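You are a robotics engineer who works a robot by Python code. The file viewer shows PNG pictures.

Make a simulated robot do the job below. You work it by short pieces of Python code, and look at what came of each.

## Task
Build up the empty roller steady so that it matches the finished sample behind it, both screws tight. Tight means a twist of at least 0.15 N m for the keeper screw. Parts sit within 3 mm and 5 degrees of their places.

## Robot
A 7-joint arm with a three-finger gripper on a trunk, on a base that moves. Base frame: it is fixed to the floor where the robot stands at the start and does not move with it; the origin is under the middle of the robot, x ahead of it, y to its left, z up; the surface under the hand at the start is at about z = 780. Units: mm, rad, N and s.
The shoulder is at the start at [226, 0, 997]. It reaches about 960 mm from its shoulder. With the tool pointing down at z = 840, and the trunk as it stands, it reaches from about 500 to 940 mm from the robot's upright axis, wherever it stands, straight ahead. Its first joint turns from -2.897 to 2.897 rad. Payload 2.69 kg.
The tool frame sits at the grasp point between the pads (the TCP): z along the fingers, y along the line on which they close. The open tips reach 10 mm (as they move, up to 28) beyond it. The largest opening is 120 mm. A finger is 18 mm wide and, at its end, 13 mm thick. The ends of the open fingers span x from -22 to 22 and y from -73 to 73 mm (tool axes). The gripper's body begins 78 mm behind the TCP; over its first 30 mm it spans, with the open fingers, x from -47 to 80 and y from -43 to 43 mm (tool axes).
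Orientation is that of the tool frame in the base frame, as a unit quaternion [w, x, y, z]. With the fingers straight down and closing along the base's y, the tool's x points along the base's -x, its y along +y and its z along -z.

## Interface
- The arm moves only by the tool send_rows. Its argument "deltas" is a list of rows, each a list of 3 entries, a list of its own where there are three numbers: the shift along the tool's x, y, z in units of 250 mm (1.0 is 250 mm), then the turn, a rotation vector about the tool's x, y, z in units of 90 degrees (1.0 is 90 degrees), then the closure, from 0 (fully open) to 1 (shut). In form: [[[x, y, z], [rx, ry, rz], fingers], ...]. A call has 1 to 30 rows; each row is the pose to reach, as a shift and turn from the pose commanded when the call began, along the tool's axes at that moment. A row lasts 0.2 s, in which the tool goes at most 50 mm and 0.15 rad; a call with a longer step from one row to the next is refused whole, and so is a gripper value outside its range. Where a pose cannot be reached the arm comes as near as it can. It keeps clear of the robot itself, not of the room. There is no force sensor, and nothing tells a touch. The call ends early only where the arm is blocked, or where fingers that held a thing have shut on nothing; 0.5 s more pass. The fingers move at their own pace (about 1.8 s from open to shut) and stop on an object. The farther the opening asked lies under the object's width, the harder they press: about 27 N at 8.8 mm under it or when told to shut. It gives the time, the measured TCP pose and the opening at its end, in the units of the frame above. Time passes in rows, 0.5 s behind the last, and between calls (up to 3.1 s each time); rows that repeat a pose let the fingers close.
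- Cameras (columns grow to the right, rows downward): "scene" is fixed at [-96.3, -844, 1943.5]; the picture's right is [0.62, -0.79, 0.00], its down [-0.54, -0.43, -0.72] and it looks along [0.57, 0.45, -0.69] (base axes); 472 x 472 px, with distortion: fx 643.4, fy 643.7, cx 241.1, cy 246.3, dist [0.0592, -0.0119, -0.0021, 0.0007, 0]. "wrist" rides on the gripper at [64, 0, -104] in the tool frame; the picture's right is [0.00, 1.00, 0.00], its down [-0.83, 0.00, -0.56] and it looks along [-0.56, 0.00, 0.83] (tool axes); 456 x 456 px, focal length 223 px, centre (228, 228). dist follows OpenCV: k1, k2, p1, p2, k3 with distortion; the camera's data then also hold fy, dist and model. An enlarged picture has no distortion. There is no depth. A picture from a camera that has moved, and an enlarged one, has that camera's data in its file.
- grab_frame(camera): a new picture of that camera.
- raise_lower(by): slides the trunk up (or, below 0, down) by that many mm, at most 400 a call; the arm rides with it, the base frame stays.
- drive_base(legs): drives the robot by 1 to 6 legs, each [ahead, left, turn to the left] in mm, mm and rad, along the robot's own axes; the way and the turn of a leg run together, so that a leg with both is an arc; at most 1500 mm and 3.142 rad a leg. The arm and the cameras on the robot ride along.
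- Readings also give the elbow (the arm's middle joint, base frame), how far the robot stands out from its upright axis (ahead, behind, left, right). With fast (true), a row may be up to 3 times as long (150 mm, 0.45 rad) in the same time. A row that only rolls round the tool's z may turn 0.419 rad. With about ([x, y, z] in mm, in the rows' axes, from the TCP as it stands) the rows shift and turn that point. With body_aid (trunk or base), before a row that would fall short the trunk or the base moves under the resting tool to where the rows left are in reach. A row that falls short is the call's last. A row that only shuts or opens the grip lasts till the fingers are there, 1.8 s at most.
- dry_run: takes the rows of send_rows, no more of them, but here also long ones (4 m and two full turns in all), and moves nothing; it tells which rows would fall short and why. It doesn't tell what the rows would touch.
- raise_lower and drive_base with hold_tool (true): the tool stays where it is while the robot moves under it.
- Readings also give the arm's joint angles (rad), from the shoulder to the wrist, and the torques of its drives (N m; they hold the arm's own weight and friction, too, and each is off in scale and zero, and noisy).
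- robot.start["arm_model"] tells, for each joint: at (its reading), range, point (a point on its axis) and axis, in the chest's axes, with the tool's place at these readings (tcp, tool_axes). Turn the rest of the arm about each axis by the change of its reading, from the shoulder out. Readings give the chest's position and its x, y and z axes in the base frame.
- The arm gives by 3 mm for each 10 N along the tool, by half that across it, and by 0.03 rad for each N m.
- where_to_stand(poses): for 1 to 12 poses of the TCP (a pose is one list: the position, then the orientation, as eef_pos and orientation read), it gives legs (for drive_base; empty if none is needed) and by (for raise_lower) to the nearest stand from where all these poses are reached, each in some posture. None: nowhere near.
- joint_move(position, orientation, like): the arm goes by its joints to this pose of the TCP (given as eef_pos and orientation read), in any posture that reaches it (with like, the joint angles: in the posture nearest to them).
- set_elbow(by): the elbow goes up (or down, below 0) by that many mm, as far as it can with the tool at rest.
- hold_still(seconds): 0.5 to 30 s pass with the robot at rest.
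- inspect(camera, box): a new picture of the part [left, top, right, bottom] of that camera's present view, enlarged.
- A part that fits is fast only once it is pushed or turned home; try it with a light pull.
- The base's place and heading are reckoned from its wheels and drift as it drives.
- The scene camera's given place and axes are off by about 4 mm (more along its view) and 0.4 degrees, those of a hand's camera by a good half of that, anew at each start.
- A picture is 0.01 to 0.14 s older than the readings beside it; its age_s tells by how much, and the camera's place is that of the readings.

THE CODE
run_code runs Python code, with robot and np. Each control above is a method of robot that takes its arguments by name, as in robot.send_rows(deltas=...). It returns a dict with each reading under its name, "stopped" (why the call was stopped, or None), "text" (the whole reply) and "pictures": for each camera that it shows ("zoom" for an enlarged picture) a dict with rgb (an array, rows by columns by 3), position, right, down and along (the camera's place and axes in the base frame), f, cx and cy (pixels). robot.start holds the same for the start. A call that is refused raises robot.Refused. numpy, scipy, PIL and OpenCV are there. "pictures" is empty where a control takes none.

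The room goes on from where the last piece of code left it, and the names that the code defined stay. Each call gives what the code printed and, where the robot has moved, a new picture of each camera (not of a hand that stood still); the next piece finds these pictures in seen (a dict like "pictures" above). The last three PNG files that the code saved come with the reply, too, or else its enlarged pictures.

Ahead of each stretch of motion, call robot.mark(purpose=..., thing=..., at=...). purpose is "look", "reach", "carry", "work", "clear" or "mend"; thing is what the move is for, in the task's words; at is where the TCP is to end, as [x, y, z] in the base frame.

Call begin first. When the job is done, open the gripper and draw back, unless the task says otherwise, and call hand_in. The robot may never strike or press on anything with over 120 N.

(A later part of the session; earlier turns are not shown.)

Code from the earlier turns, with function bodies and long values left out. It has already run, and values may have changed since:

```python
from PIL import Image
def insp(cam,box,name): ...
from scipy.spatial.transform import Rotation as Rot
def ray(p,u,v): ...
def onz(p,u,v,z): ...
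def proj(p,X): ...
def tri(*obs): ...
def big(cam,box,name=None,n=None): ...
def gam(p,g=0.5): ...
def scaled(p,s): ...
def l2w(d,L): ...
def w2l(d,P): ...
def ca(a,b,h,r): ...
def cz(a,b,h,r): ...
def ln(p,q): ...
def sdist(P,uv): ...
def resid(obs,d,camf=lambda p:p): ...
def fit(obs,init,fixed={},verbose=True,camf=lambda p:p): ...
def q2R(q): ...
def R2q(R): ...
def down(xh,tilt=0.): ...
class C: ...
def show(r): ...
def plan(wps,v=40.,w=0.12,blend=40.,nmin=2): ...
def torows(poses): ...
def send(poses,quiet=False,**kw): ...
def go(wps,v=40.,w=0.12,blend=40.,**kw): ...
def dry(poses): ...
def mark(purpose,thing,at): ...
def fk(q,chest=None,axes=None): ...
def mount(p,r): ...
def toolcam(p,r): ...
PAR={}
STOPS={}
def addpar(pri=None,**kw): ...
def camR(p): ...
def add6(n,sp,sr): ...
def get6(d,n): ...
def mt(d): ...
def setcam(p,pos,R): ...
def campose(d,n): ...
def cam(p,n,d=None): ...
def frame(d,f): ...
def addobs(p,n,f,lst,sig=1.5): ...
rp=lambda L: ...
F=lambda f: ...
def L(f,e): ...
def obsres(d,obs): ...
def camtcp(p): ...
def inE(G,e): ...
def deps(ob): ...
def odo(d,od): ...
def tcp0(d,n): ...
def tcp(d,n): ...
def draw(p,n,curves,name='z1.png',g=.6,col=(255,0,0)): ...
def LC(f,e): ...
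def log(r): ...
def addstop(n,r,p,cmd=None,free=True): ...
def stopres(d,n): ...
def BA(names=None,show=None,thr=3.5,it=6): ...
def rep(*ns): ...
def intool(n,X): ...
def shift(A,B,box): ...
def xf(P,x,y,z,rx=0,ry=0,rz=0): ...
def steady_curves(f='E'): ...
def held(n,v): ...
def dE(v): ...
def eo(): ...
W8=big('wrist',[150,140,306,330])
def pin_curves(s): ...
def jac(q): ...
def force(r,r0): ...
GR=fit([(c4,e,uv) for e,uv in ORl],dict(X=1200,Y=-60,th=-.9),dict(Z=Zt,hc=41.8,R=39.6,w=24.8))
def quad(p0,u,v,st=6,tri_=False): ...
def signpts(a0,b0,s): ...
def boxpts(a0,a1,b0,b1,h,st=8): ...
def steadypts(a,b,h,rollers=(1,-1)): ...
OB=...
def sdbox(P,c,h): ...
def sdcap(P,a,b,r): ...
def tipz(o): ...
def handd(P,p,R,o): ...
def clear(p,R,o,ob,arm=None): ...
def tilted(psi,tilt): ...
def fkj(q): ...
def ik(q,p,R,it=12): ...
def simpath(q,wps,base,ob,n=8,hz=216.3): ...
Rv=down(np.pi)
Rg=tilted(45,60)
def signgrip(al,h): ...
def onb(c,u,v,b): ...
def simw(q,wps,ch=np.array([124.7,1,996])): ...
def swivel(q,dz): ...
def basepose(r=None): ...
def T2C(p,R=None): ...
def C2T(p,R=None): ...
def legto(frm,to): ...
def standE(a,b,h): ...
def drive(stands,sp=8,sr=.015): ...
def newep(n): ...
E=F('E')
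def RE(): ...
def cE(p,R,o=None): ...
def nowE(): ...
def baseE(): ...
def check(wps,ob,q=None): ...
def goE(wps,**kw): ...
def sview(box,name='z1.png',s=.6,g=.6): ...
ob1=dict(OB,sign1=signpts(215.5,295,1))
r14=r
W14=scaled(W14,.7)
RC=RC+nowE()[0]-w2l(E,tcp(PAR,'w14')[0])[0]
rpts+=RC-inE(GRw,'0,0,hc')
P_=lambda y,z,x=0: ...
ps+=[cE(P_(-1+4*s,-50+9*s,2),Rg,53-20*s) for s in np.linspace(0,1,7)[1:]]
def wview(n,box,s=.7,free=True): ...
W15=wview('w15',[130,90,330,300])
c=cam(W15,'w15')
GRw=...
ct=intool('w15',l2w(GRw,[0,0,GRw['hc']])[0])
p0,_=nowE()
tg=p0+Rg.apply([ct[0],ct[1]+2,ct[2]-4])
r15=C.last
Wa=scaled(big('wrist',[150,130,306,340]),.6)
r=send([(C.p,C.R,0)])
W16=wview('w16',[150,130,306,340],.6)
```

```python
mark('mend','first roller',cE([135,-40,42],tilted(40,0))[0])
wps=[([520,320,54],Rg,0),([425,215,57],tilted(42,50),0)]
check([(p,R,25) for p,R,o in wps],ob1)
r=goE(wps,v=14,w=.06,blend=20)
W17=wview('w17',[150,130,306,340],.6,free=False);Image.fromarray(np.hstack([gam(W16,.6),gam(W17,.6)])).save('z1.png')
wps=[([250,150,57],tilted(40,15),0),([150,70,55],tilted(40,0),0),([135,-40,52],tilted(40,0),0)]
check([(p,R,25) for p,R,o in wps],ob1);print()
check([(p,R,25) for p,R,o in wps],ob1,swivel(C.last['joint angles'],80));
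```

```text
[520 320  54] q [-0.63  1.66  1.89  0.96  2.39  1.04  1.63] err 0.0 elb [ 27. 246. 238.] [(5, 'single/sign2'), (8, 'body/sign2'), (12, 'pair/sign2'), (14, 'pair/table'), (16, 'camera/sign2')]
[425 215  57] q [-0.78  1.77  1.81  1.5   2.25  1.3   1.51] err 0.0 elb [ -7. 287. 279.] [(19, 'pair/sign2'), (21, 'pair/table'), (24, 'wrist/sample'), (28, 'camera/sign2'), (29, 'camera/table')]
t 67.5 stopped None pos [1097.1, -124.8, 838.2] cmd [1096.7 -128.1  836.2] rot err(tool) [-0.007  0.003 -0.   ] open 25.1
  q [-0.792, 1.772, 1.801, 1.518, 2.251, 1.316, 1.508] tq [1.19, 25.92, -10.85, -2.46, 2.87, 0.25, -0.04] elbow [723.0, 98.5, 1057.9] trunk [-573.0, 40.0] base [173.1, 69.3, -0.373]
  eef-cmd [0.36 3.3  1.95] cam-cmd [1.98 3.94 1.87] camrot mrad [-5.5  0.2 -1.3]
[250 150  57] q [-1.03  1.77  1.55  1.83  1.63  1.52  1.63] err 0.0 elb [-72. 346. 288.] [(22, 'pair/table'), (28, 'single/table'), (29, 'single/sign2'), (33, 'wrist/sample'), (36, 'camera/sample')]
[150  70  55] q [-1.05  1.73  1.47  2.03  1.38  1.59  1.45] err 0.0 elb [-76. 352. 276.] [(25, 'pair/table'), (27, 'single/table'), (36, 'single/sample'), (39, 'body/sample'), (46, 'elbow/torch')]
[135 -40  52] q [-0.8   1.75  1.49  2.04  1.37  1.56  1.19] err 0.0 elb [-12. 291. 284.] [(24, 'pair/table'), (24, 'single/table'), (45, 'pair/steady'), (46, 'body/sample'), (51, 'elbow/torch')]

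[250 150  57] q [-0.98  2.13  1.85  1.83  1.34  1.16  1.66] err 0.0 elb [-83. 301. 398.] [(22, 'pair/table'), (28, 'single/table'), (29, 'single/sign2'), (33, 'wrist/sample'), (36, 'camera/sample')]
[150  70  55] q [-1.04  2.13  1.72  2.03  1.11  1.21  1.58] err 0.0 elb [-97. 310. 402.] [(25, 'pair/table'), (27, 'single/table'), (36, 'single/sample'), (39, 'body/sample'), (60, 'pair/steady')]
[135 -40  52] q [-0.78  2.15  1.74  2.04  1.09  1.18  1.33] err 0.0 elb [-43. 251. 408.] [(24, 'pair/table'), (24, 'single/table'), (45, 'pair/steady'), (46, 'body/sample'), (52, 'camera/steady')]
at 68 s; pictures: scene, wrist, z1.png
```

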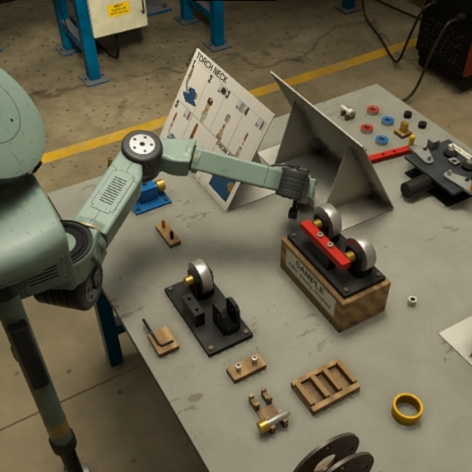

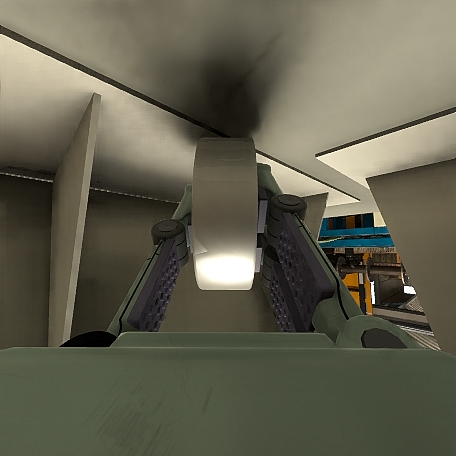

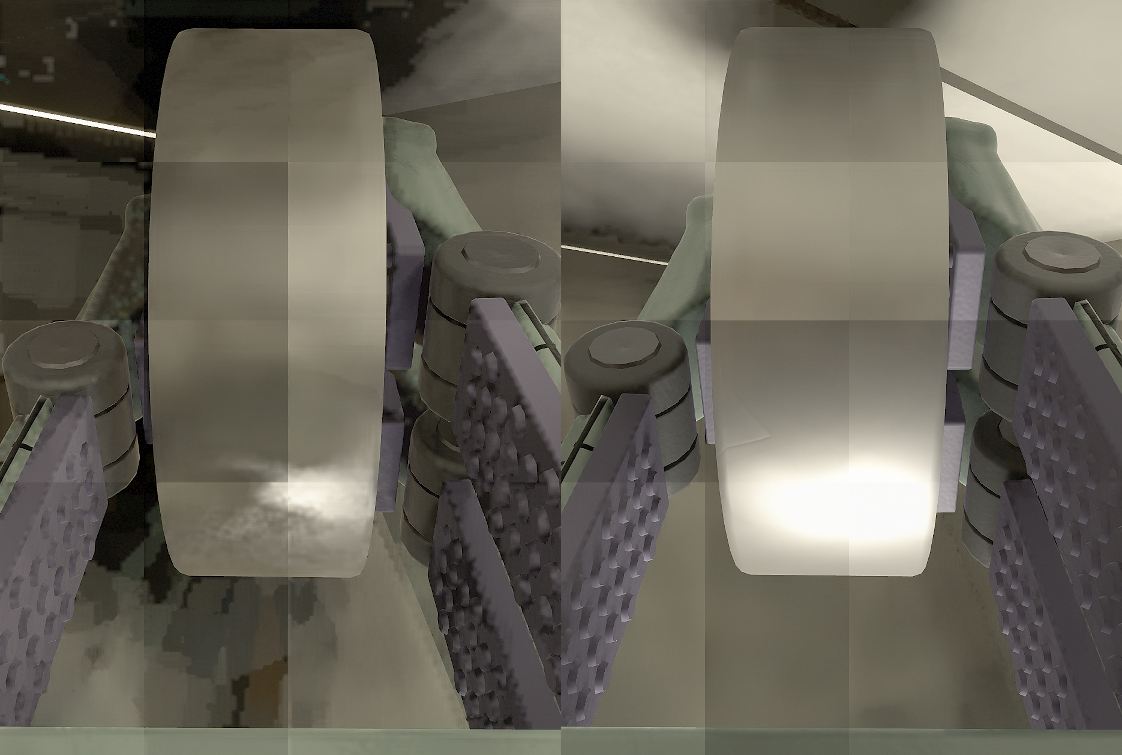

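```python
c=cam(W17,'tool')
H2=fit([(c,'ca(12.4,0,0,39.6)',[(387,340),(380,130),(374,530),(365,28),(355,575)]),(c,'ca(-12.4,0,0,39.6)',[(150,350),(160,130),(165,530),(190,28),(185,575)])],dict(X=0,Y=0,Z=4),dict(th=np.pi/2))
r=robot.set_elbow(by=45);C.last=r
hset=39.6+H2['Z']
wps[-1]=([135,-40,hset+8],tilted(40,0),0)
ps=plan([cE(*w) for w in wps],v=18,w=.07,blend=30)
r=send(ps);log(r);r18=r
W18=wview('w18',[0,0,300,200],.6);draw(W18,'w18',steady_curves(),g=.55)
```

```text
{'X': 0.92, 'Y': -0.4, 'Z': 2.59} rms 2.5 max 4.99
t 74.0 stopped None pos [735.4, -257.8, 831.8] cmd [ 734.1 -260.8  829.4] rot err(tool) [ 0.001 -0.004  0.   ] open 25.1
  q [-0.817, 1.874, 1.559, 2.058, 1.297, 1.442, 1.222] tq [0.11, 15.29, -9.89, -1.7, 0.12, -0.08, -0.09] elbow [710.4, 103.6, 1105.7] trunk [-573.0, 40.0] base [173.1, 69.3, -0.373]
  eef-cmd [1.29 3.04 2.37] cam-cmd [1.57 2.81 0.78] camrot mrad [ 1.7 -2.4 -0.9]
at 74 s; pictures: scene, wrist, z1.png
```

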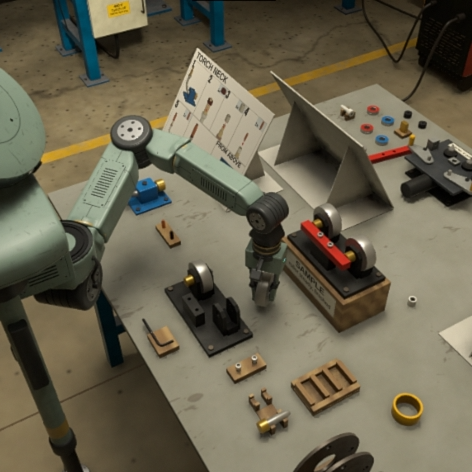

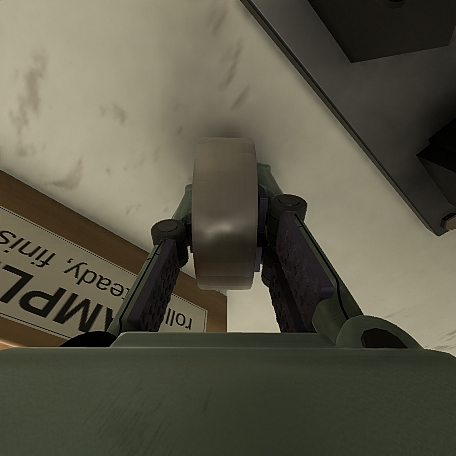

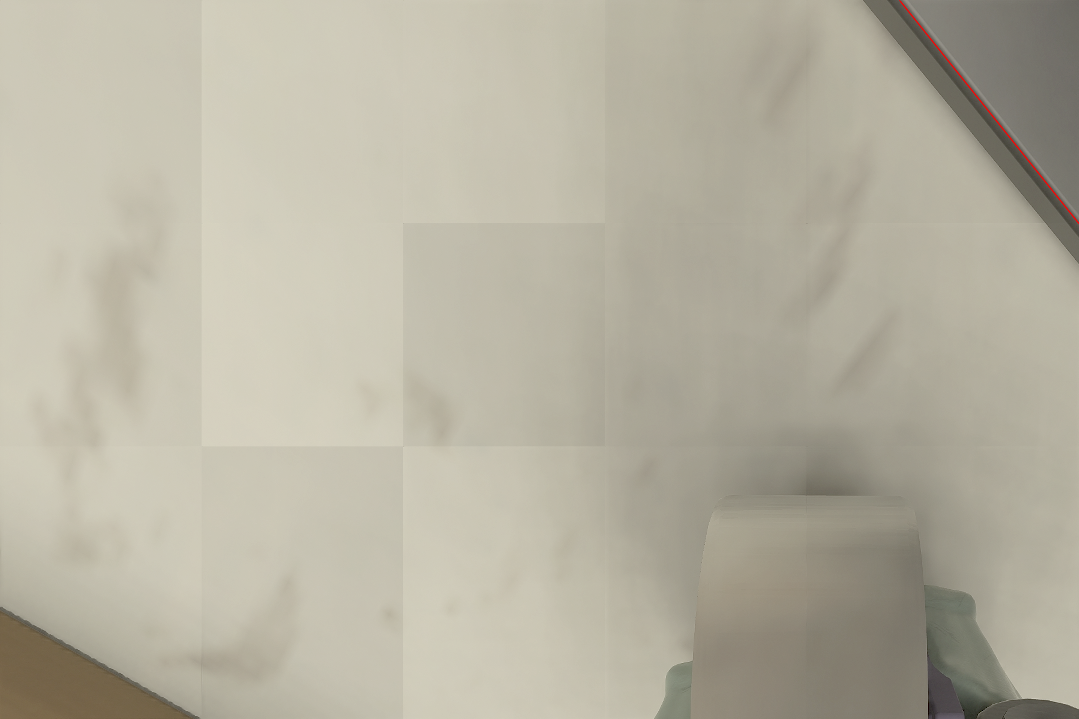

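```python
r=go([(C.p+[0,0,-10],None,0)],v=4);log(r);f=force(r,r18);print(f)
if f[2]>3:
    r=send([(C.p,C.R,o) for o in(18,22,26,30,36,44)]);log(r)
    W19=wview('w19',[150,130,306,340],.6);Image.fromarray(np.hstack([gam(W17,.6),gam(W19,.6)])).save('z1.png')
```

```text
t 75.1 stopped None pos [735.8, -258.3, 820.8] cmd [ 734.1 -260.8  819.4] rot err(tool) [ 0.    -0.002  0.   ] open 25.1
  q [-0.812, 1.864, 1.578, 2.063, 1.316, 1.429, 1.213] tq [1.44, 15.54, -9.5, -0.91, -0.12, -0.3, -0.11] elbow [712.9, 98.1, 1097.4] trunk [-573.0, 40.0] base [173.1, 69.3, -0.373]
  eef-cmd [1.69 2.54 1.37] cam-cmd [1.29 2.08 2.56] camrot mrad [ 2.5 -2.2 -0.2]
[ 2.1 -0.4  0.6]
at 75 s; pictures: scene, wrist
```

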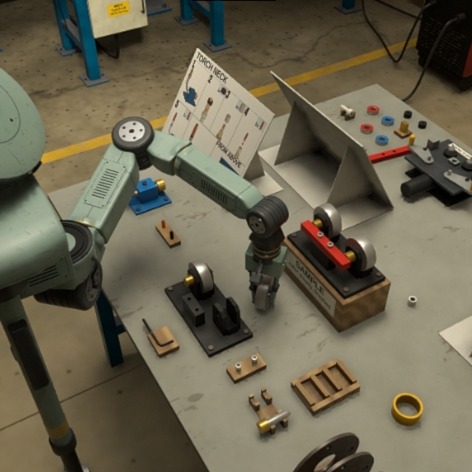

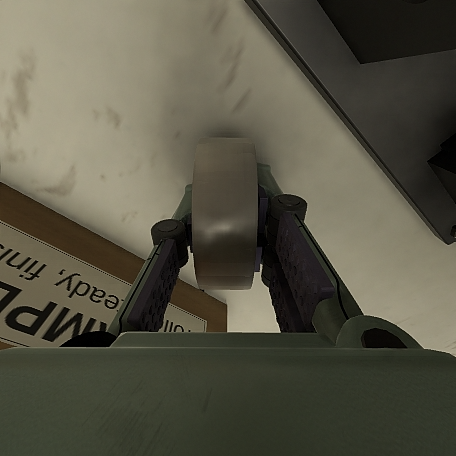

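```python
r=send([(C.p+[0,0,-2],C.R,0)]);log(r);f=force(r,r18);print(f)
if f[2]>3:
    r=send([(C.p,C.R,o) for o in(18,22,26,30,36,44)]);log(r)
    W19=wview('w19',[150,130,306,340],.6);Image.fromarray(np.hstack([gam(W17,.6),gam(W19,.6)])).save('z1.png')
```

```text
t 75.5 stopped None pos [735.5, -258.5, 820.8] cmd [ 734.1 -260.8  817.4] rot err(tool) [ 0.002 -0.002  0.002] open 25.1
  q [-0.812, 1.862, 1.578, 2.065, 1.318, 1.428, 1.213] tq [0.89, 13.23, -7.31, -0.84, 0.16, -0.5, -0.01] elbow [712.9, 98.1, 1097.4] trunk [-573.0, 40.0] base [173.1, 69.3, -0.373]
  eef-cmd [1.39 2.34 3.37] cam-cmd [1.07 1.89 4.47] camrot mrad [ 4.1 -2.3  0.5]
[ 0.9 -1.8  8.8]
t 78.5 stopped None pos [734.2, -258.9, 817.9] cmd [ 734.1 -260.8  817.4] rot err(tool) [-0.003  0.004 -0.002] open 44.4
  q [-0.806, 1.857, 1.587, 2.059, 1.319, 1.426, 1.215] tq [0.93, 13.65, -6.88, -0.92, 0.05, -0.11, -0.15] elbow [715.0, 97.0, 1097.9] trunk [-573.0, 40.0] base [173.1, 69.3, -0.373]
  eef-cmd [0.09 1.94 0.47] cam-cmd [ 0.19  2.06 -0.4 ] camrot mrad [-2.8  2.  -0. ]
at 79 s; pictures: scene, wrist, z1.png
```

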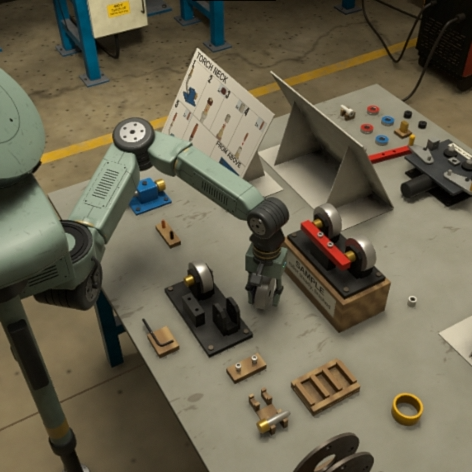

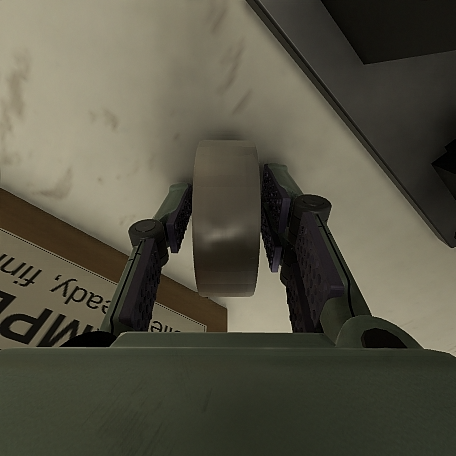

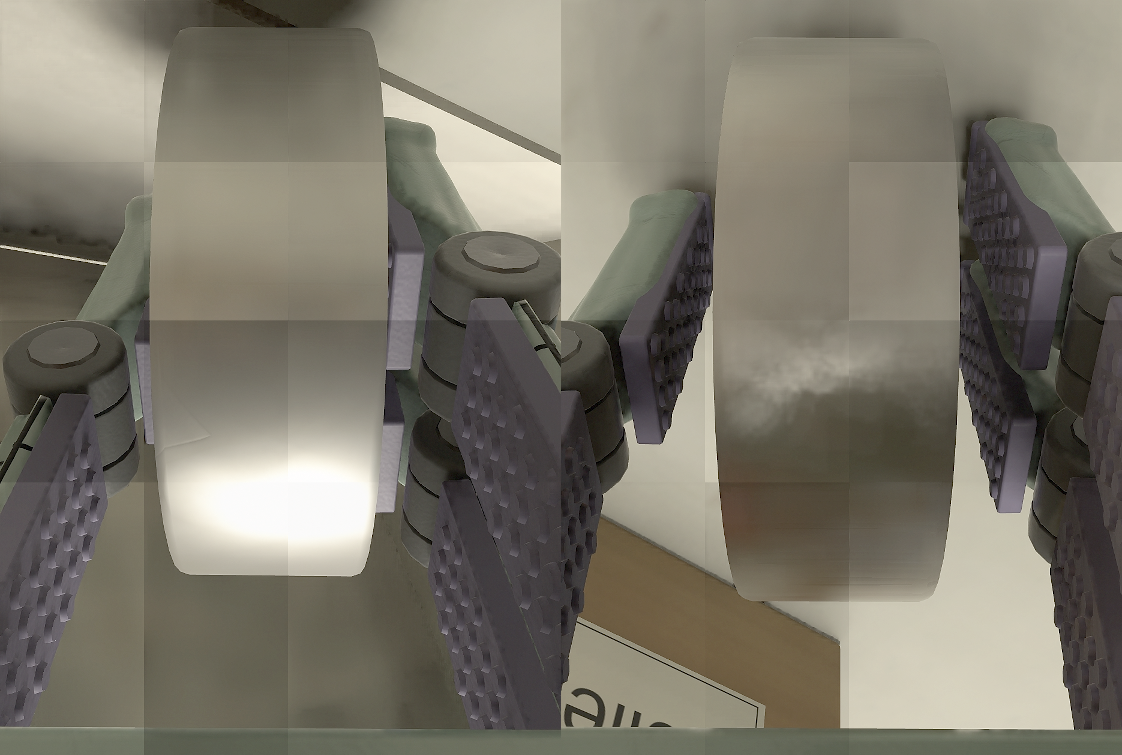

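```python
p0,R0=nowE();pc=p0+R0.apply([0.3,.4,0]);pc[2]=39.5
wps=[(pc,tilted(33,0),108),(pc,tilted(-50,0),108)]
check(wps,ob1)
mark('reach','first roller',cE(pc,R0)[0])
ps=[cE(pc,tilted(40-a_,0),108) for a_ in(0.5,1.5,3,6,10,16,25,38,53,68,80,87,90)]
r=send(ps);log(r)
W20=wview('w20',[110,150,346,320],.7);Image.fromarray(gam(W20,.6)).save('z1.png')
```

```text
[135. -40.  40.] q [-0.8   1.85  1.58  2.05  1.33  1.44  1.34] err 0.0 elb [-17. 286. 315.] [(11, 'pair/table'), (11, 'single/table'), (23, 'pair/steady'), (38, 'camera/steady'), (47, 'single/sample')]
[135. -40.  40.] q [-0.8   1.74  1.51  2.05  1.4   1.55  2.76] err 0.0 elb [-11. 291. 278.] [(21, 'single/steady'), (24, 'pair/sample'), (24, 'pair/table'), (24, 'single/table'), (32, 'pair/steady')]
t 81.4 stopped None pos [735.5, -257.8, 818.4] cmd [ 733.7 -260.6  818.7] rot err(tool) [ 0.001  0.002 -0.006] open 108.4
  q [-0.806, 1.735, 1.51, 2.059, 1.396, 1.548, 2.756] tq [0.64, 13.77, -7.36, 0.06, 0.11, 0.07, -0.15] elbow [719.0, 101.6, 1056.0] trunk [-573.0, 40.0] base [173.1, 69.3, -0.373]
  eef-cmd [ 1.8   2.76 -0.35] cam-cmd [ 2.59  3.04 -0.01] camrot mrad [ 2.5  0.4 -5.9]
at 81 s; pictures: scene, wrist, z1.png
```

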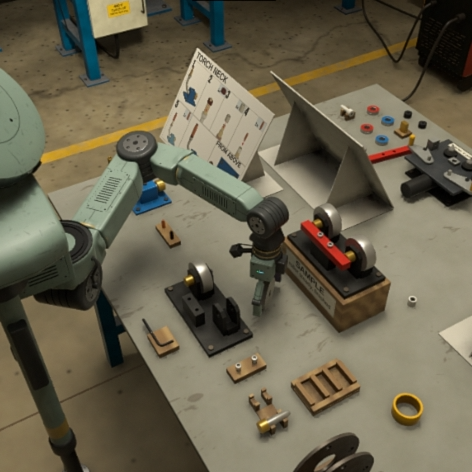

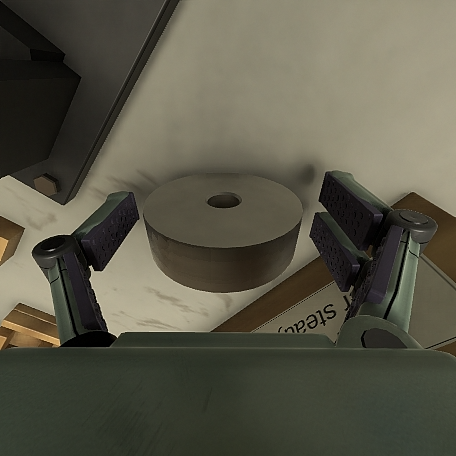

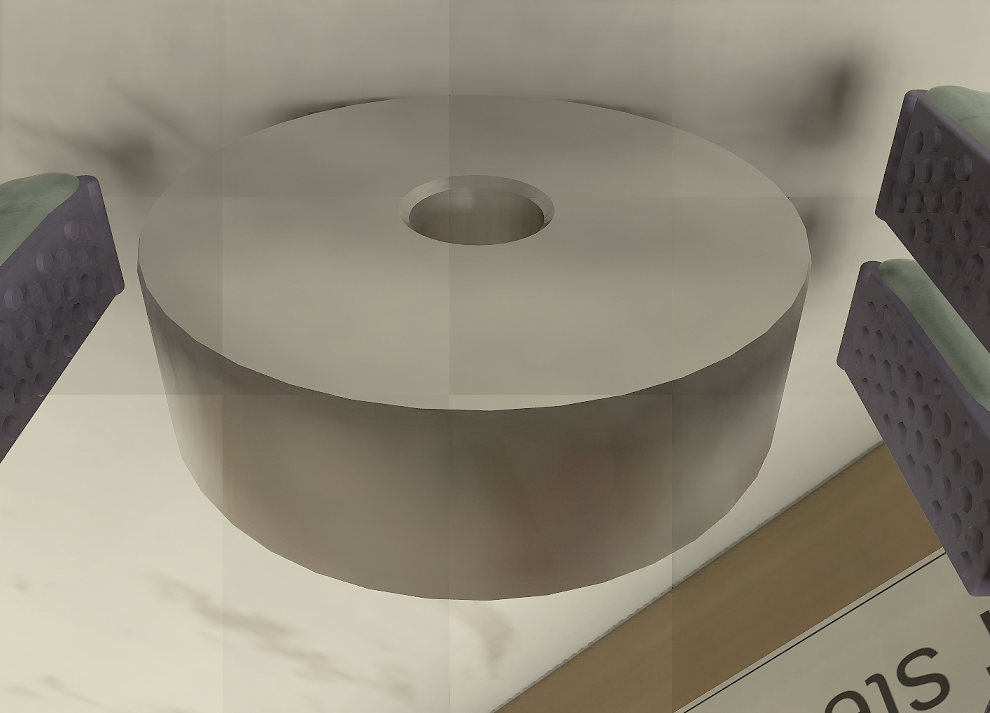

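```python
g=C.p+C.R.apply([0,-1.6,0])
r=send([(g,C.R,96),(g,C.R,0)]);log(r)
assert 77<r['opening']<81
mark('carry','first roller',cE([17.45,-61.83,65],Rv)[0])
p0,R0=nowE()
wps=[(p0+[-8,-2,45],tilted(-38,0),0),([85,-58,140],tilted(-5,0),0),([17.45,-61.83,143],Rv,0),([17.45,-61.83,137],Rv,0)]
check([(p,R,79) for p,R,o in wps]+[([17.45,-61.83,65],Rv,79)],{k:v for k,v in ob1.items() if k!='steady'})
r=goE(wps,v=16,w=.11,blend=25)
W21=wview('w21',[130,40,380,300],.75,free=False);STOPS['w21']['cs']=1;Image.fromarray(gam(W21,.5)).save('z1.png')
```

```text
t 82.7 stopped None pos [733.9, -258.8, 818.0] cmd [ 732.2 -261.1  818.7] rot err(tool) [ 0.001  0.002 -0.003] open 78.9
  q [-0.806, 1.735, 1.51, 2.065, 1.396, 1.548, 2.752] tq [0.72, 13.9, -7.29, 0.13, 0.05, -0.04, -0.09] elbow [721.6, 103.2, 1056.3] trunk [-573.0, 40.0] base [173.1, 69.3, -0.373]
  eef-cmd [ 1.72  2.28 -0.75] cam-cmd [0.35 2.98 0.12] camrot mrad [ 0.5  1.4 -3.9]
[125. -43.  84.] q [-0.81  1.81  1.43  2.05  1.3   1.59  2.54] err 0.0 elb [-17. 289. 305.] [(22, 'pair/table'), (22, 'single/table'), (38, 'pair/sample'), (53, 'body/sample'), (81, 'wrist/sample')]
[ 85 -58 140] q [-0.83  1.96  1.33  2.1   1.12  1.57  1.91] err 0.0 elb [-35. 283. 359.] [(59, 'pair/sample'), (68, 'pair/table'), (68, 'single/table'), (82, 'body/sample'), (110, 'wrist/sample')]
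[ 17. -62. 143.] q [-0.9   2.    1.23  2.28  1.04  1.53  1.69] err 0.0 elb [-55. 293. 376.] [(117, 'pair/table'), (117, 'single/table'), (131, 'pair/sample'), (139, 'body/sample'), (151, 'single/sample')]
[ 17. -62. 137.] q [-0.89  1.99  1.25  2.29  1.05  1.52  1.68] err 0.0 elb [-54. 293. 374.] [(114, 'pair/table'), (114, 'single/table'), (156, 'elbow/torch'), (169, 'upper/torch'), (176, 'fore/torch')]
[ 17. -62.  65.] q [-0.86  1.93  1.44  2.37  1.22  1.4   1.63] err 0.0 elb [-38. 292. 349.] [(42, 'pair/table'), (42, 'single/table'), (138, 'elbow/torch'), (142, 'body/table'), (151, 'upper/torch')]
t 86.0 stopped None pos [617.6, -237.3, 916.7] cmd [ 616.6 -238.6  916.2] rot err(tool) [ 0.005  0.003 -0.004] open 78.9
  q [-0.874, 1.923, 1.216, 2.304, 1.075, 1.578, 1.644] tq [0.7, 11.59, -8.32, -4.59, 0.03, -0.02, -0.14] elbow [691.4, 117.3, 1132.2] trunk [-573.0, 40.0] base [173.2, 69.3, -0.373]
  eef-cmd [0.97 1.35 0.45] cam-cmd [1.56 0.72 0.09] camrot mrad [ 3.2  0.3 -3.7]
at 86 s; pictures: scene, wrist, z1.png
```

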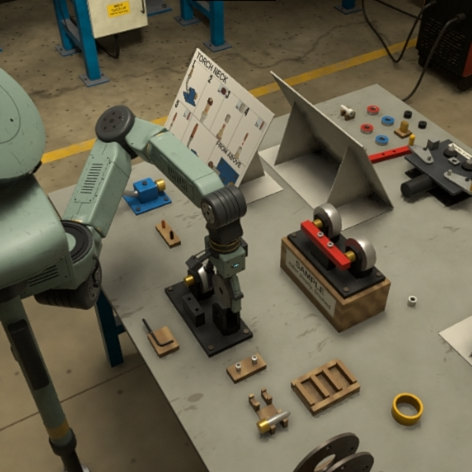

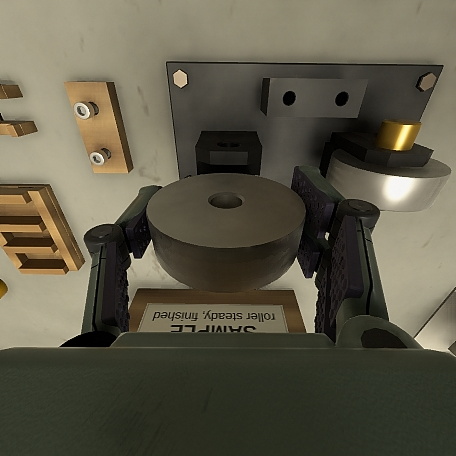

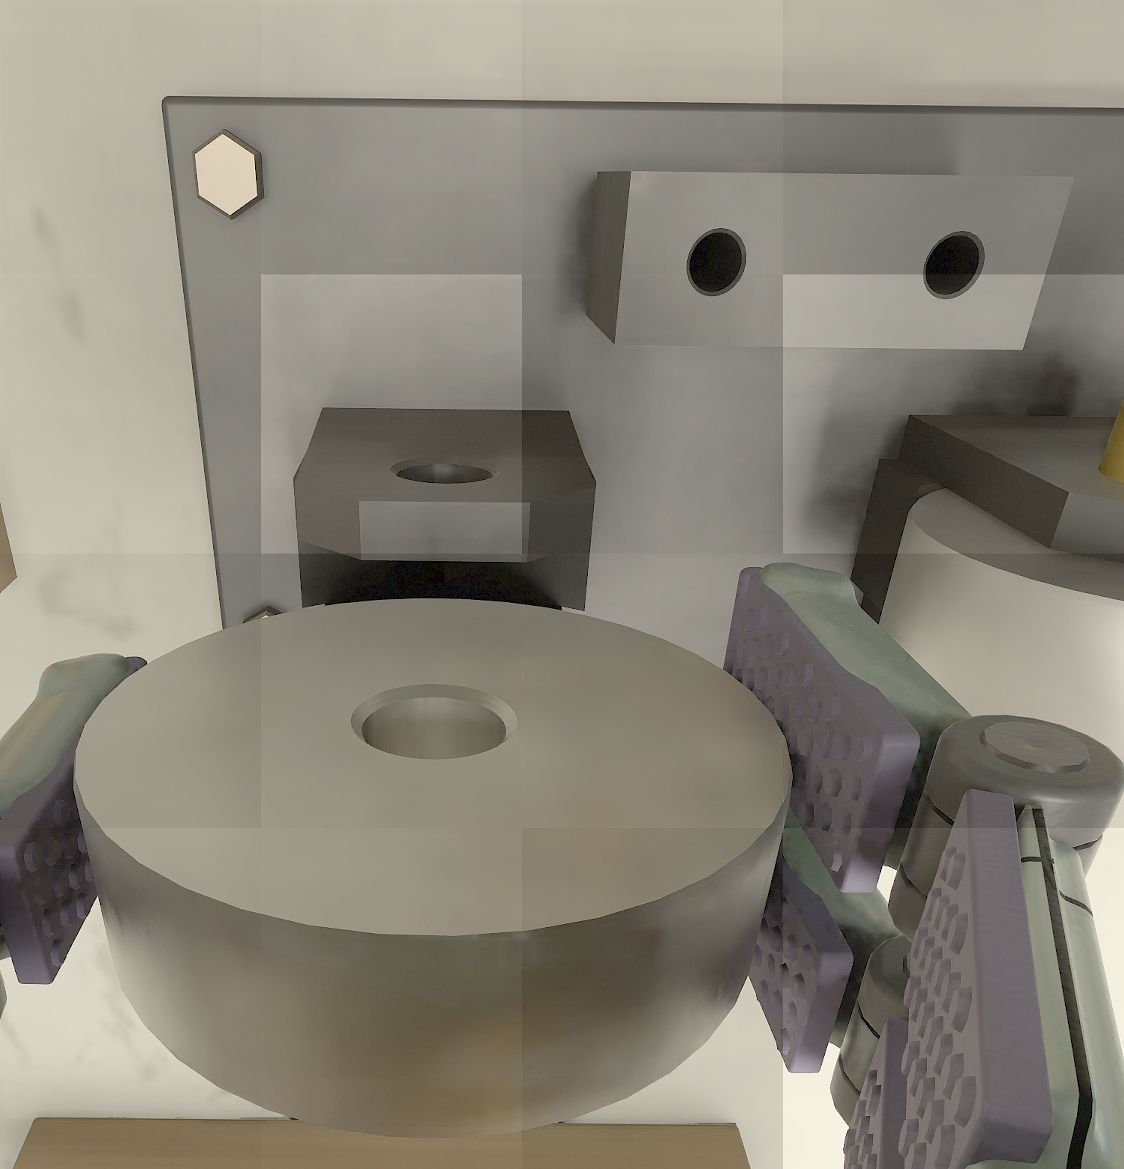

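```python
addobs(W21,'w21','E',[('-ba,-bb,bh',(226,175)),('ka,-sb,k1',(717,263)),('ka,sb,k1',(954,266)),('ka-qw,-qb,k1',(631,171)),('ka+qw,-qb,k1',(615,343)),('ka-qw,qb,k1',(1074,177)),('ka+qw,qb,k1',(1023,349)),('ka-qw,-qb,ph',(597,172)),('ka+qw,-qb,ph',(586,315)),
('c1,-rb-cb,ph',(323,408)),('c1,-rb+cb,ph',(569,411)),('c1,-rb-cw,cs',(294,481)),('c1,-rb+cw,cs',(596,484)),('c1,-rb-ct,ch',(359,501)),('c2,-rb-ct,ch',(361,560)),('c1,-rb+ct,ch',(529,503)),('c2,-rb+ct,ch',(526,562)),('c1,rb-cb,ph',(909,415)),('c1,rb-cw,cs',(1069,493))],1.2)
addpar(h2x=0,h2y=0,h2z=0);addpar(.01,h2ry=0,h2rz=0)
addobs(W21,'tool',None,[('xf(ca(w/2,0,0,R),h2x,h2y,h2z,0,h2ry,h2rz)',[(74,776),(95,712),(150,661),(245,622),(330,604),(440,598),(560,609),(660,637),(725,672),(785,738),(792,776),(770,829),(688,889),(560,928),(415,936),(270,916),(160,874),(95,822)]),
('xf(ca(-w/2,0,0,R),h2x,h2y,h2z,0,h2ry,h2rz)',[(130,1004),(178,1060),(298,1119),(565,1122),(668,1074),(733,1010)])],1.6)
for n in('w14','w15','w16','w17','w18','w19','w20'): STOPS[n]['cs']=1.2
BA(show='h2x h2y h2z h2ry h2rz c2 c3 eo1_');rep('w21');E=F('E')
hv=[PAR['h2x'],PAR['h2y'],PAR['h2z']];hc_=held('w21',hv)[0];print(hc_)
tp=held('w21',xf([[0,0,39.6],[0,39.6,0],[0,-39.6,0]],*hv,0,PAR['h2ry'],PAR['h2rz']));print(tp)
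yaw=(tp[1,0]-tp[2,0])/79.2
d=np.array([(PAR['c2']+PAR['c3'])/2,-PAR['rb'],PAR['l1h']])-hc_;print(d,yaw)
assert np.abs(d[:2]).max()<3 and abs(yaw)<.03
seat=C.p+dE(d);Rn2=Rot.from_euler('z',yaw)*C.R;r21=C.last
r=go([(seat+[0,0,66],Rn2,0),(seat+[0,0,52],Rn2,0)],v=6,blend=3);log(r);print(force(r,r21))
W22=wview('w22',[150,110,306,260],.6,free=False);Image.fromarray(gam(W22,.5)).save('z1.png')
```

```text
c2=4.25(0.08), c3=30.83(0.11), eo1_x=1.05(0.41), eo1_y=2.82(0.42), eo1_z=0.63(0.38), h2x=-1.09(0.28), h2y=0.00(0.14), h2z=0.60(1.37), h2ry=-0.0015(0.0022), h2rz=0.0061(0.0026) rms 0.75
w21 fit-cmd [0.41  3.175 0.442] fit-eef [-0.561  1.827 -0.01 ] rot mrad [ 4.244  2.475 -5.712]
[ 18.697 -62.743 136.454]
[[  18.661  -62.912   96.854]
 [  18.745  -23.144  136.286]
 [  18.649 -102.343  136.622]]
[ -1.157   0.852 -71.676] 0.0012096381330407254
t 87.4 stopped None pos [618.5, -236.0, 897.2] cmd [ 615.9 -237.4  896.6] rot err(tool) [ 0.005  0.003 -0.003] open 78.9
  q [-0.873, 1.902, 1.26, 2.332, 1.121, 1.55, 1.634] tq [0.67, 11.87, -8.04, -3.61, 0.06, -0.06, -0.15] elbow [691.9, 118.4, 1122.9] trunk [-573.0, 40.0] base [173.1, 69.3, -0.373]
  eef-cmd [2.64 1.44 0.63] cam-cmd [1.49 1.24 0.74] camrot mrad [ 5.   0.2 -2.6]
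[1.5 0.6 0.7]
at 87 s; pictures: scene, wrist, z1.png
```

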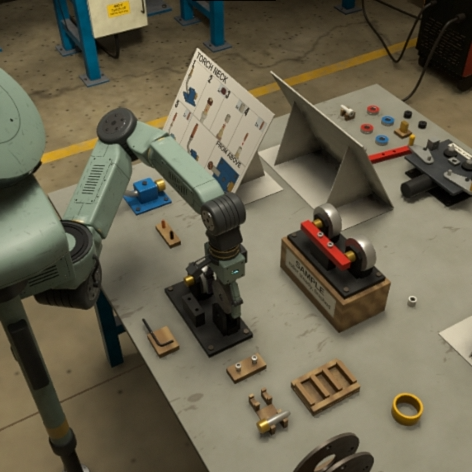

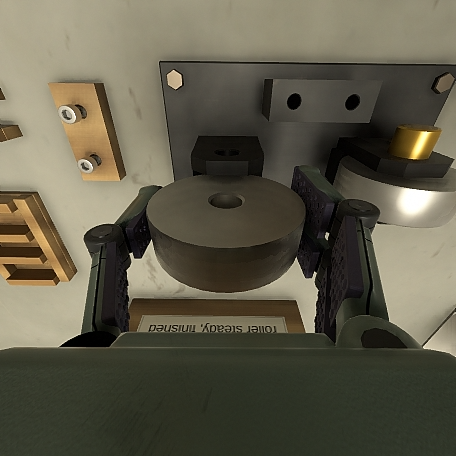

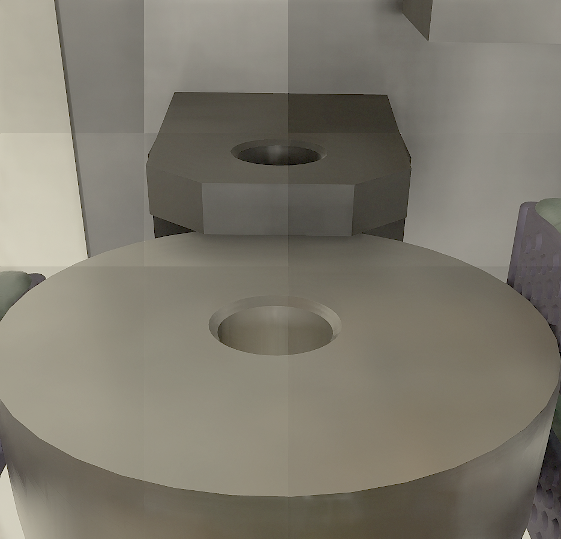

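```python
r=go([(seat+[0,0,-0.6],Rn2,0)],v=10);log(r);print(force(r,r21))
mark('clear','first roller',seat+[0,0,90])
r=send([(C.p,Rn2,96)]);assert r['opening']>93
W23=wview('w23',[130,130,326,300],.7);draw(W23,'w23',[LC('E','ca(l1a-w/2,-rb,l1h,R)')]+steady_curves()[8:9],g=.5)
r=go([(C.p+[0,0,90],None,96)],v=30)
mark('reach','second pin',C.p+dE([-135,0,0]))
r=drive([(-640,50,0)]);log(r)
W24=wview('w24',[0,100,456,345],.5);draw(W24,'w24',steady_curves()[:2]+[LC('B','sp,0,st'),LC('B','-sp,0,st')],'z2.png',g=.55)
```

```text
t 89.4 stopped None pos [616.4, -236.1, 844.8] cmd [ 615.9 -237.4  844. ] rot err(tool) [ 0.005  0.003 -0.003] open 78.9
  q [-0.859, 1.864, 1.403, 2.386, 1.25, 1.468, 1.606] tq [0.75, 12.02, -7.85, -2.51, 0.06, -0.07, 0.01] elbow [704.4, 115.9, 1102.5] trunk [-573.0, 40.0] base [173.1, 69.3, -0.373]
  eef-cmd [0.54 1.34 0.83] cam-cmd [0.52 0.53 2.08] camrot mrad [ 4.4  1.2 -2.4]
[3.5 1.3 0.1]
t 90.2 stopped None pos [616.8, -236.1, 843.9] cmd [ 615.9 -237.4  844. ] rot err(tool) [ 0.004  0.001 -0.003] open 95.6
  q [-0.86, 1.862, 1.403, 2.388, 1.25, 1.468, 1.606] tq [0.62, 11.05, -5.39, -1.15, 0.02, 0.05, -0.09] elbow [702.9, 115.2, 1102.4] trunk [-573.0, 40.0] base [173.1, 69.3, -0.373]
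t 91.6 stopped None pos [616.7, -234.9, 936.1] cmd [ 615.9 -237.4  934. ] rot err(tool) [ 0.004  0.001 -0.003] open 95.6
  q [-0.883, 1.937, 1.168, 2.283, 1.033, 1.611, 1.653] tq [0.97, 10.93, -5.26, -3.76, 0.03, 0.02, -0.1] elbow [688.9, 120.0, 1139.0] trunk [-573.0, 40.0] base [173.1, 69.3, -0.373]
[[-132.352  -11.897    0.002]]
time: 93.1
eef_pos: [488.1, -199.1, 935.2]
orientation: [-0.001, 0.182, 0.983, -0.002]
opening: 95.6
joint angles: [-0.881, 1.937, 1.169, 2.283, 1.033, 1.609, 1.653]
joint torques: [0.86, 9.94, -5.37, -3.26, -0.03, 0.07, -0.08]
elbow: [557.1, 156.1, 1137.1]
trunk travel left (down, up): [-573.0, 40.0]
robot x, y, heading: [44.7, 101.1, -0.367]
stands out: [568.0, 306.0, 306.0, 306.0]
chest position: [162.9, 55.4, 994.9]
chest axes: [[0.9334, -0.359, 0.0003], [0.359, 0.9334, -0.0001], [-0.0002, 0.0002, 1.0]]
t 93.1 stopped None pos [488.1, -199.1, 935.2] cmd [ 489.3 -203.   934. ] rot err(tool) [0.004 0.001 0.003] open 95.6
  q [-0.881, 1.937, 1.169, 2.283, 1.033, 1.609, 1.653] tq [0.86, 9.94, -5.37, -3.26, -0.03, 0.07, -0.08] elbow [557.1, 156.1, 1137.1] trunk [-573.0, 40.0] base [44.7, 101.1, -0.367]
aimed [ 45.472 106.308  -0.371]
  eef-cmd [-1.19  3.87  1.23] cam-cmd [-3.19  5.32  2.78] camrot mrad [4.4 1.2 2.6]
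at 93 s; pictures: scene, wrist, z1.png, z2.png
```

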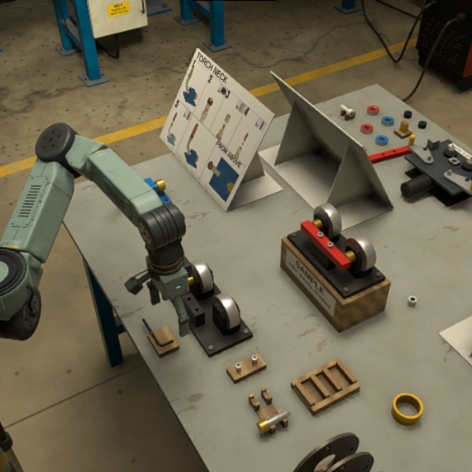

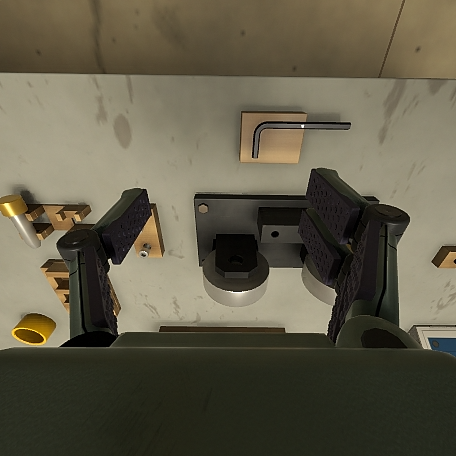

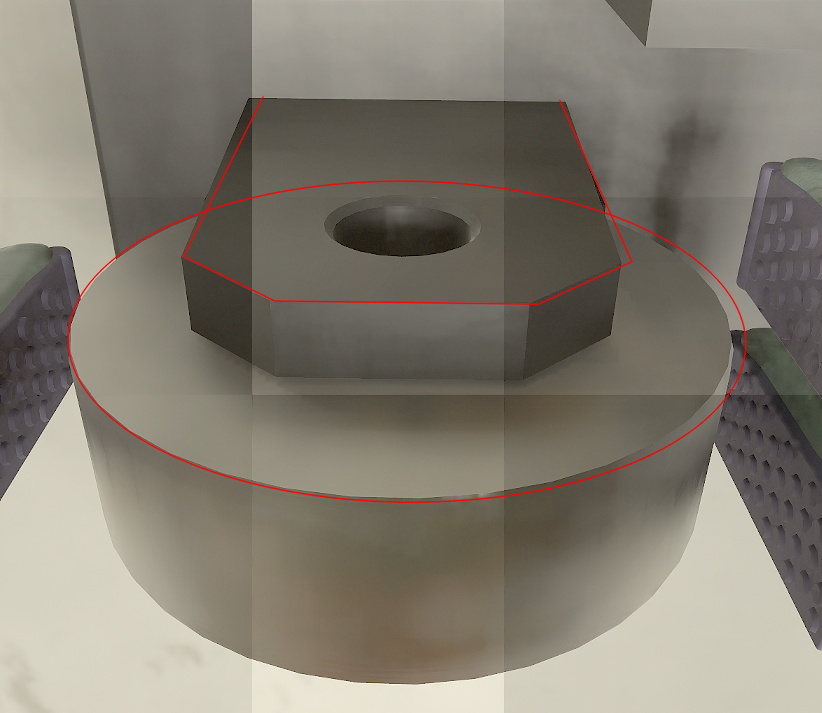

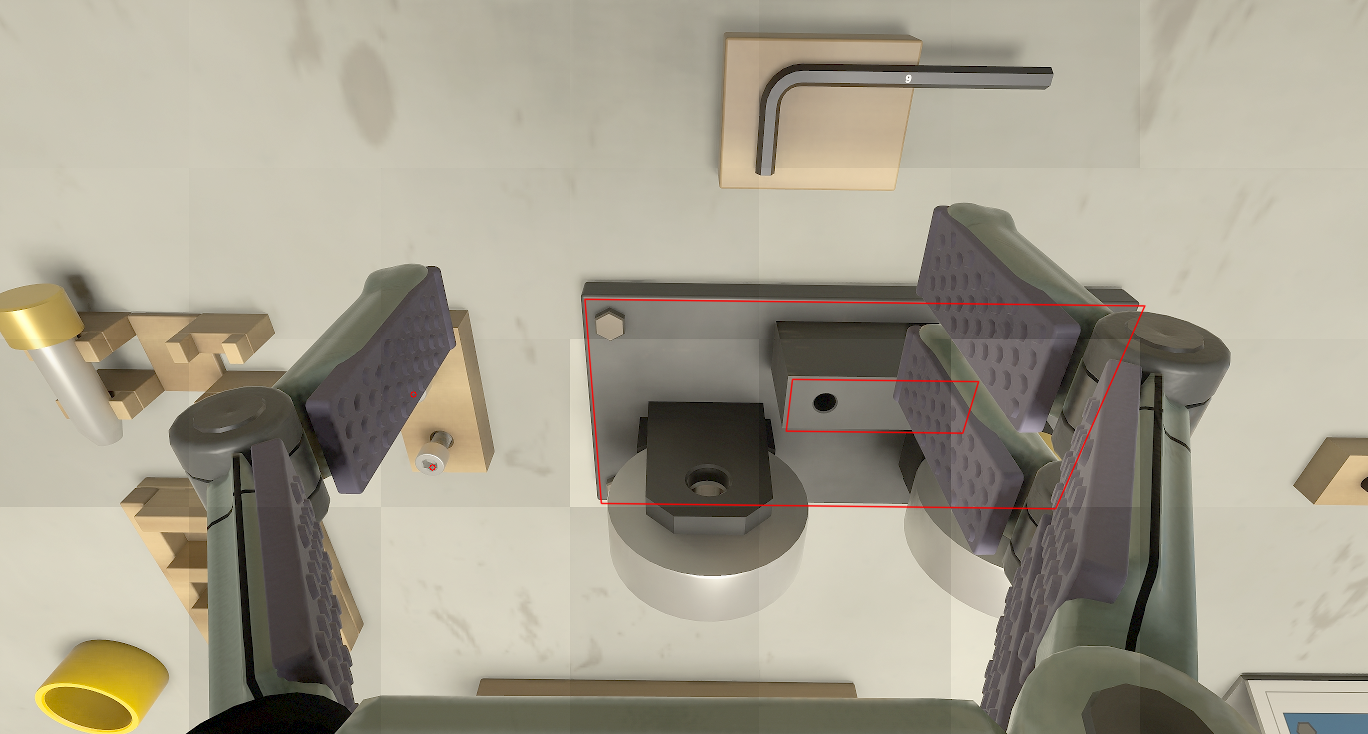

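```python
addobs(W24,'w24','E',[('-ba,-bb,bh',(609,326)),('ka,-sb,k1',(824,403)),('ka-qw,-qb,ph',(776,321)),('ka-qw,-qb,k1',(788,375.5)),('c1,-rb-cb,ph',(649,402)),('c1,-rb+cb,ph',(763,403)),('-pa,-pb,0',(585,281)),('-pa,pb,0',(1122,290)),('pa,-pb,ph',(597,499))],1)
addobs(W24,'w24','B',[('sp,0,st',(430,464))],1);STOPS['w24']['cs']=3
BA(show='o2X o2Y o2th eo2_');rep('w24');E=F('E')
gpE=w2l(E,L('P','2.0-22,-pn,pz+8.5'))[0];print(gpE)
mark('reach','second pin',cE(gpE,Rv)[0])
wps=[(gpE+[0,25,95],Rv,44),(gpE+[0,0,38],Rv,44)]
r=goE(wps,v=38,blend=35)
W25=wview('w25',[150,110,390,280],.7);draw(W25,'w25',pin_curves('-pn'),g=.6)
```

```text
o2X=-0.09(1.09), o2Y=-0.23(1.48), o2th=0.0044(0.0024), eo2_x=-0.98(2.15), eo2_y=2.13(2.18), eo2_z=1.12(2.14) rms 0.74
w24 fit-cmd [-0.74   6.15   2.263] fit-eef [0.451 2.276 1.035] rot mrad [ 4.719  0.839 -1.652]
[ -62.655 -330.018   34.188]
t 96.1 stopped None pos [443.1, -456.1, 854.1] cmd [ 444.3 -459.4  850.7] rot err(tool) [ 0.005 -0.003 -0.002] open 44.0
  q [-0.059, 1.824, 1.548, 1.735, 1.318, 1.548, 1.473] tq [0.64, 16.19, -7.52, -1.19, 0.0, 0.04, -0.07] elbow [574.1, -118.6, 1086.3] trunk [-573.0, 40.0] base [45.7, 102.5, -0.365]
  eef-cmd [-1.19  3.28  3.42] cam-cmd [-1.92  3.79  2.98] camrot mrad [ 4.4 -2.5 -0.2]
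at 96 s; pictures: scene, wrist, z1.png
```

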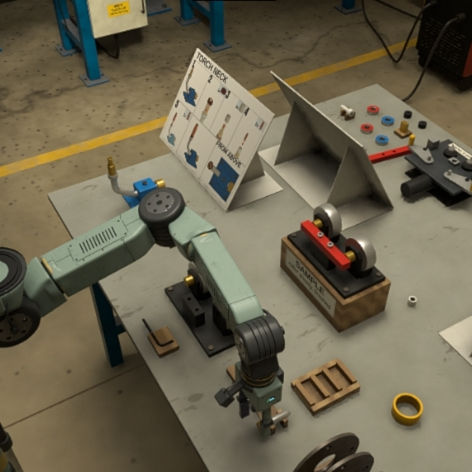

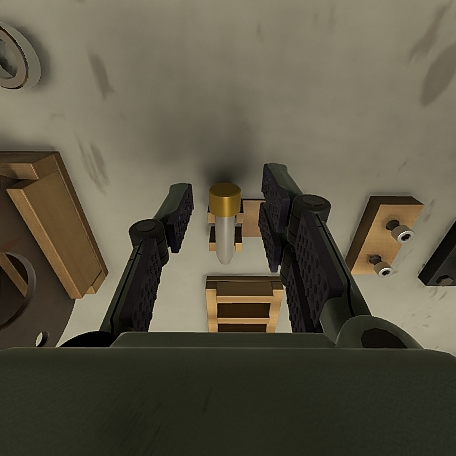

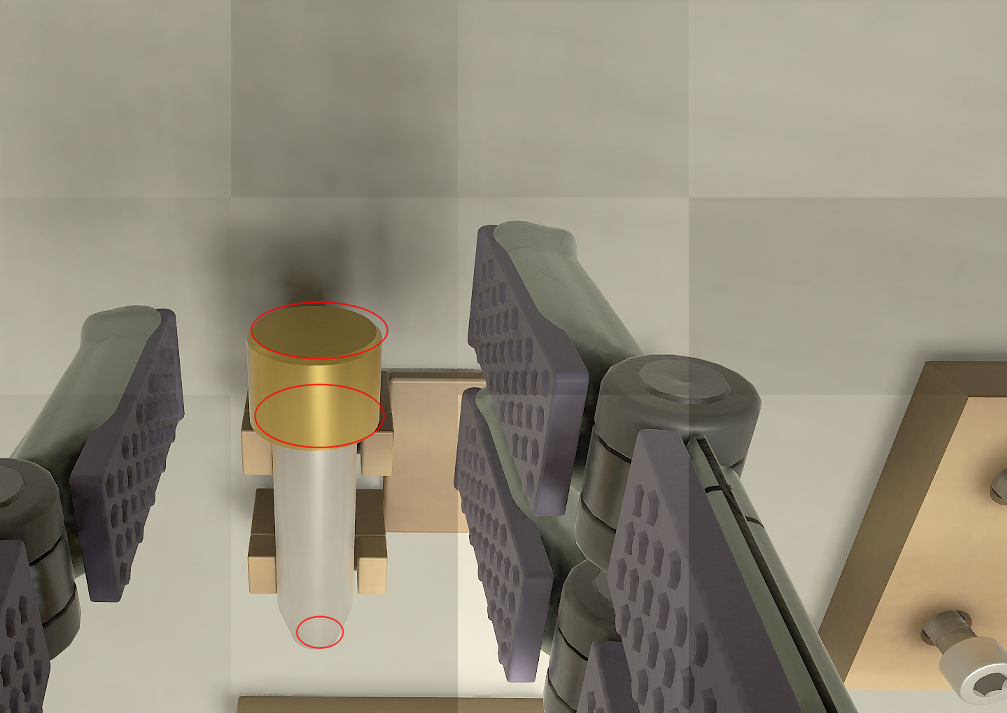

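```python
addobs(W25,'w25','P',[('u1,-pn-uw,uh',(241,432)),('u2,-pn-uw,uh',(243,475)),('u1,-pn+uw,uh',(394,433)),('u2,-pn+uw,uh',(392,476)),('u3,-pn-uw,uh',(247,557)),('u4,-pn-uw,uh',(249,594)),('u3,-pn+uw,uh',(387,558)),('u4,-pn+uw,uh',(385,594))],1.3)
addobs(W25,'w25','B',[('-sa,-sw,0',(926,361)),('-sa,-sw,sk',(968,396)),('sp,0,st',(990,685))],1.3)
addpar(1,q2=0)
addobs(W25,'w25','P',[('ca(0,-pn+q2,pz,hr)',[(315,450),(273,439),(356,439)]),('ca(-hl+.7,-pn+q2,pz,hr)',[(246,337),(382,337),(314,365)])],1.3)
BA(show='o2X o2Y o2th eo2_ q2');rep('w25')
hp=intool('w25',L('P','0,-pn+q2,pz'));print('shoulder',hp,'post',intool('w25',L('P','u1,-pn+uw,uh')))
def relgoal(n,Ptrue,Rtrue):
    """command that moves the tool from its fitted pose at stop n to this true pose"""
    P,R=tcp(PAR,n);cp,cR=STOPS[n]['cmd'];t,Q,c=odo(PAR,STOPS[n]['od'])
    return cp+Q.inv().apply(np.array(Ptrue)-P),cR*(R.inv()*Rtrue)
g2,Rp=relgoal('w25',L('P','-20.1,-pn+q2+.1,pz+8.7'),down(PAR['Pth']+np.pi))
r=go([(g2,Rp,40)],v=14);log(r)
W26=wview('w26',[150,140,306,330],1)
Image.fromarray(np.hstack([gam(W8,.7)[350:1000,220:700],gam(W26,.7)[350:1000,220:700]])).save('z1.png')
print(shift(W8,W26,(300,590,590,880)))
```

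```text
o2X=-0.26(0.91), o2Y=0.06(0.96), o2th=0.0044(0.0017), eo2_x=-1.52(0.70), eo2_y=3.60(0.69), eo2_z=3.60(0.59), q2=-0.36(0.19) rms 0.74
w25 fit-cmd [0.652 5.51  3.742] fit-eef [1.839 2.235 0.323] rot mrad [ 3.863 -2.679 -5.794]
shoulder [-21.11   -1.502  49.243] post [-24.66   13.223  49.264]
t 97.4 stopped None pos [443.3, -457.0, 813.1] cmd [ 444.7 -461.3  810.2] rot err(tool) [-0.001  0.004  0.003] open 40.7
  q [-0.049, 1.772, 1.609, 1.742, 1.37, 1.503, 1.466] tq [0.71, 17.03, -7.73, -0.25, 0.05, -0.07, -0.06] elbow [579.1, -124.4, 1063.8] trunk [-573.0, 40.0] base [45.7, 102.5, -0.365]
  eef-cmd [-1.45  4.33  2.9 ] cam-cmd [-2.35  3.87  3.44] camrot mrad [2.3 6.7 1.2]
(19, 18, 0.89)
at 97 s; pictures: scene, wrist, z1.png
```

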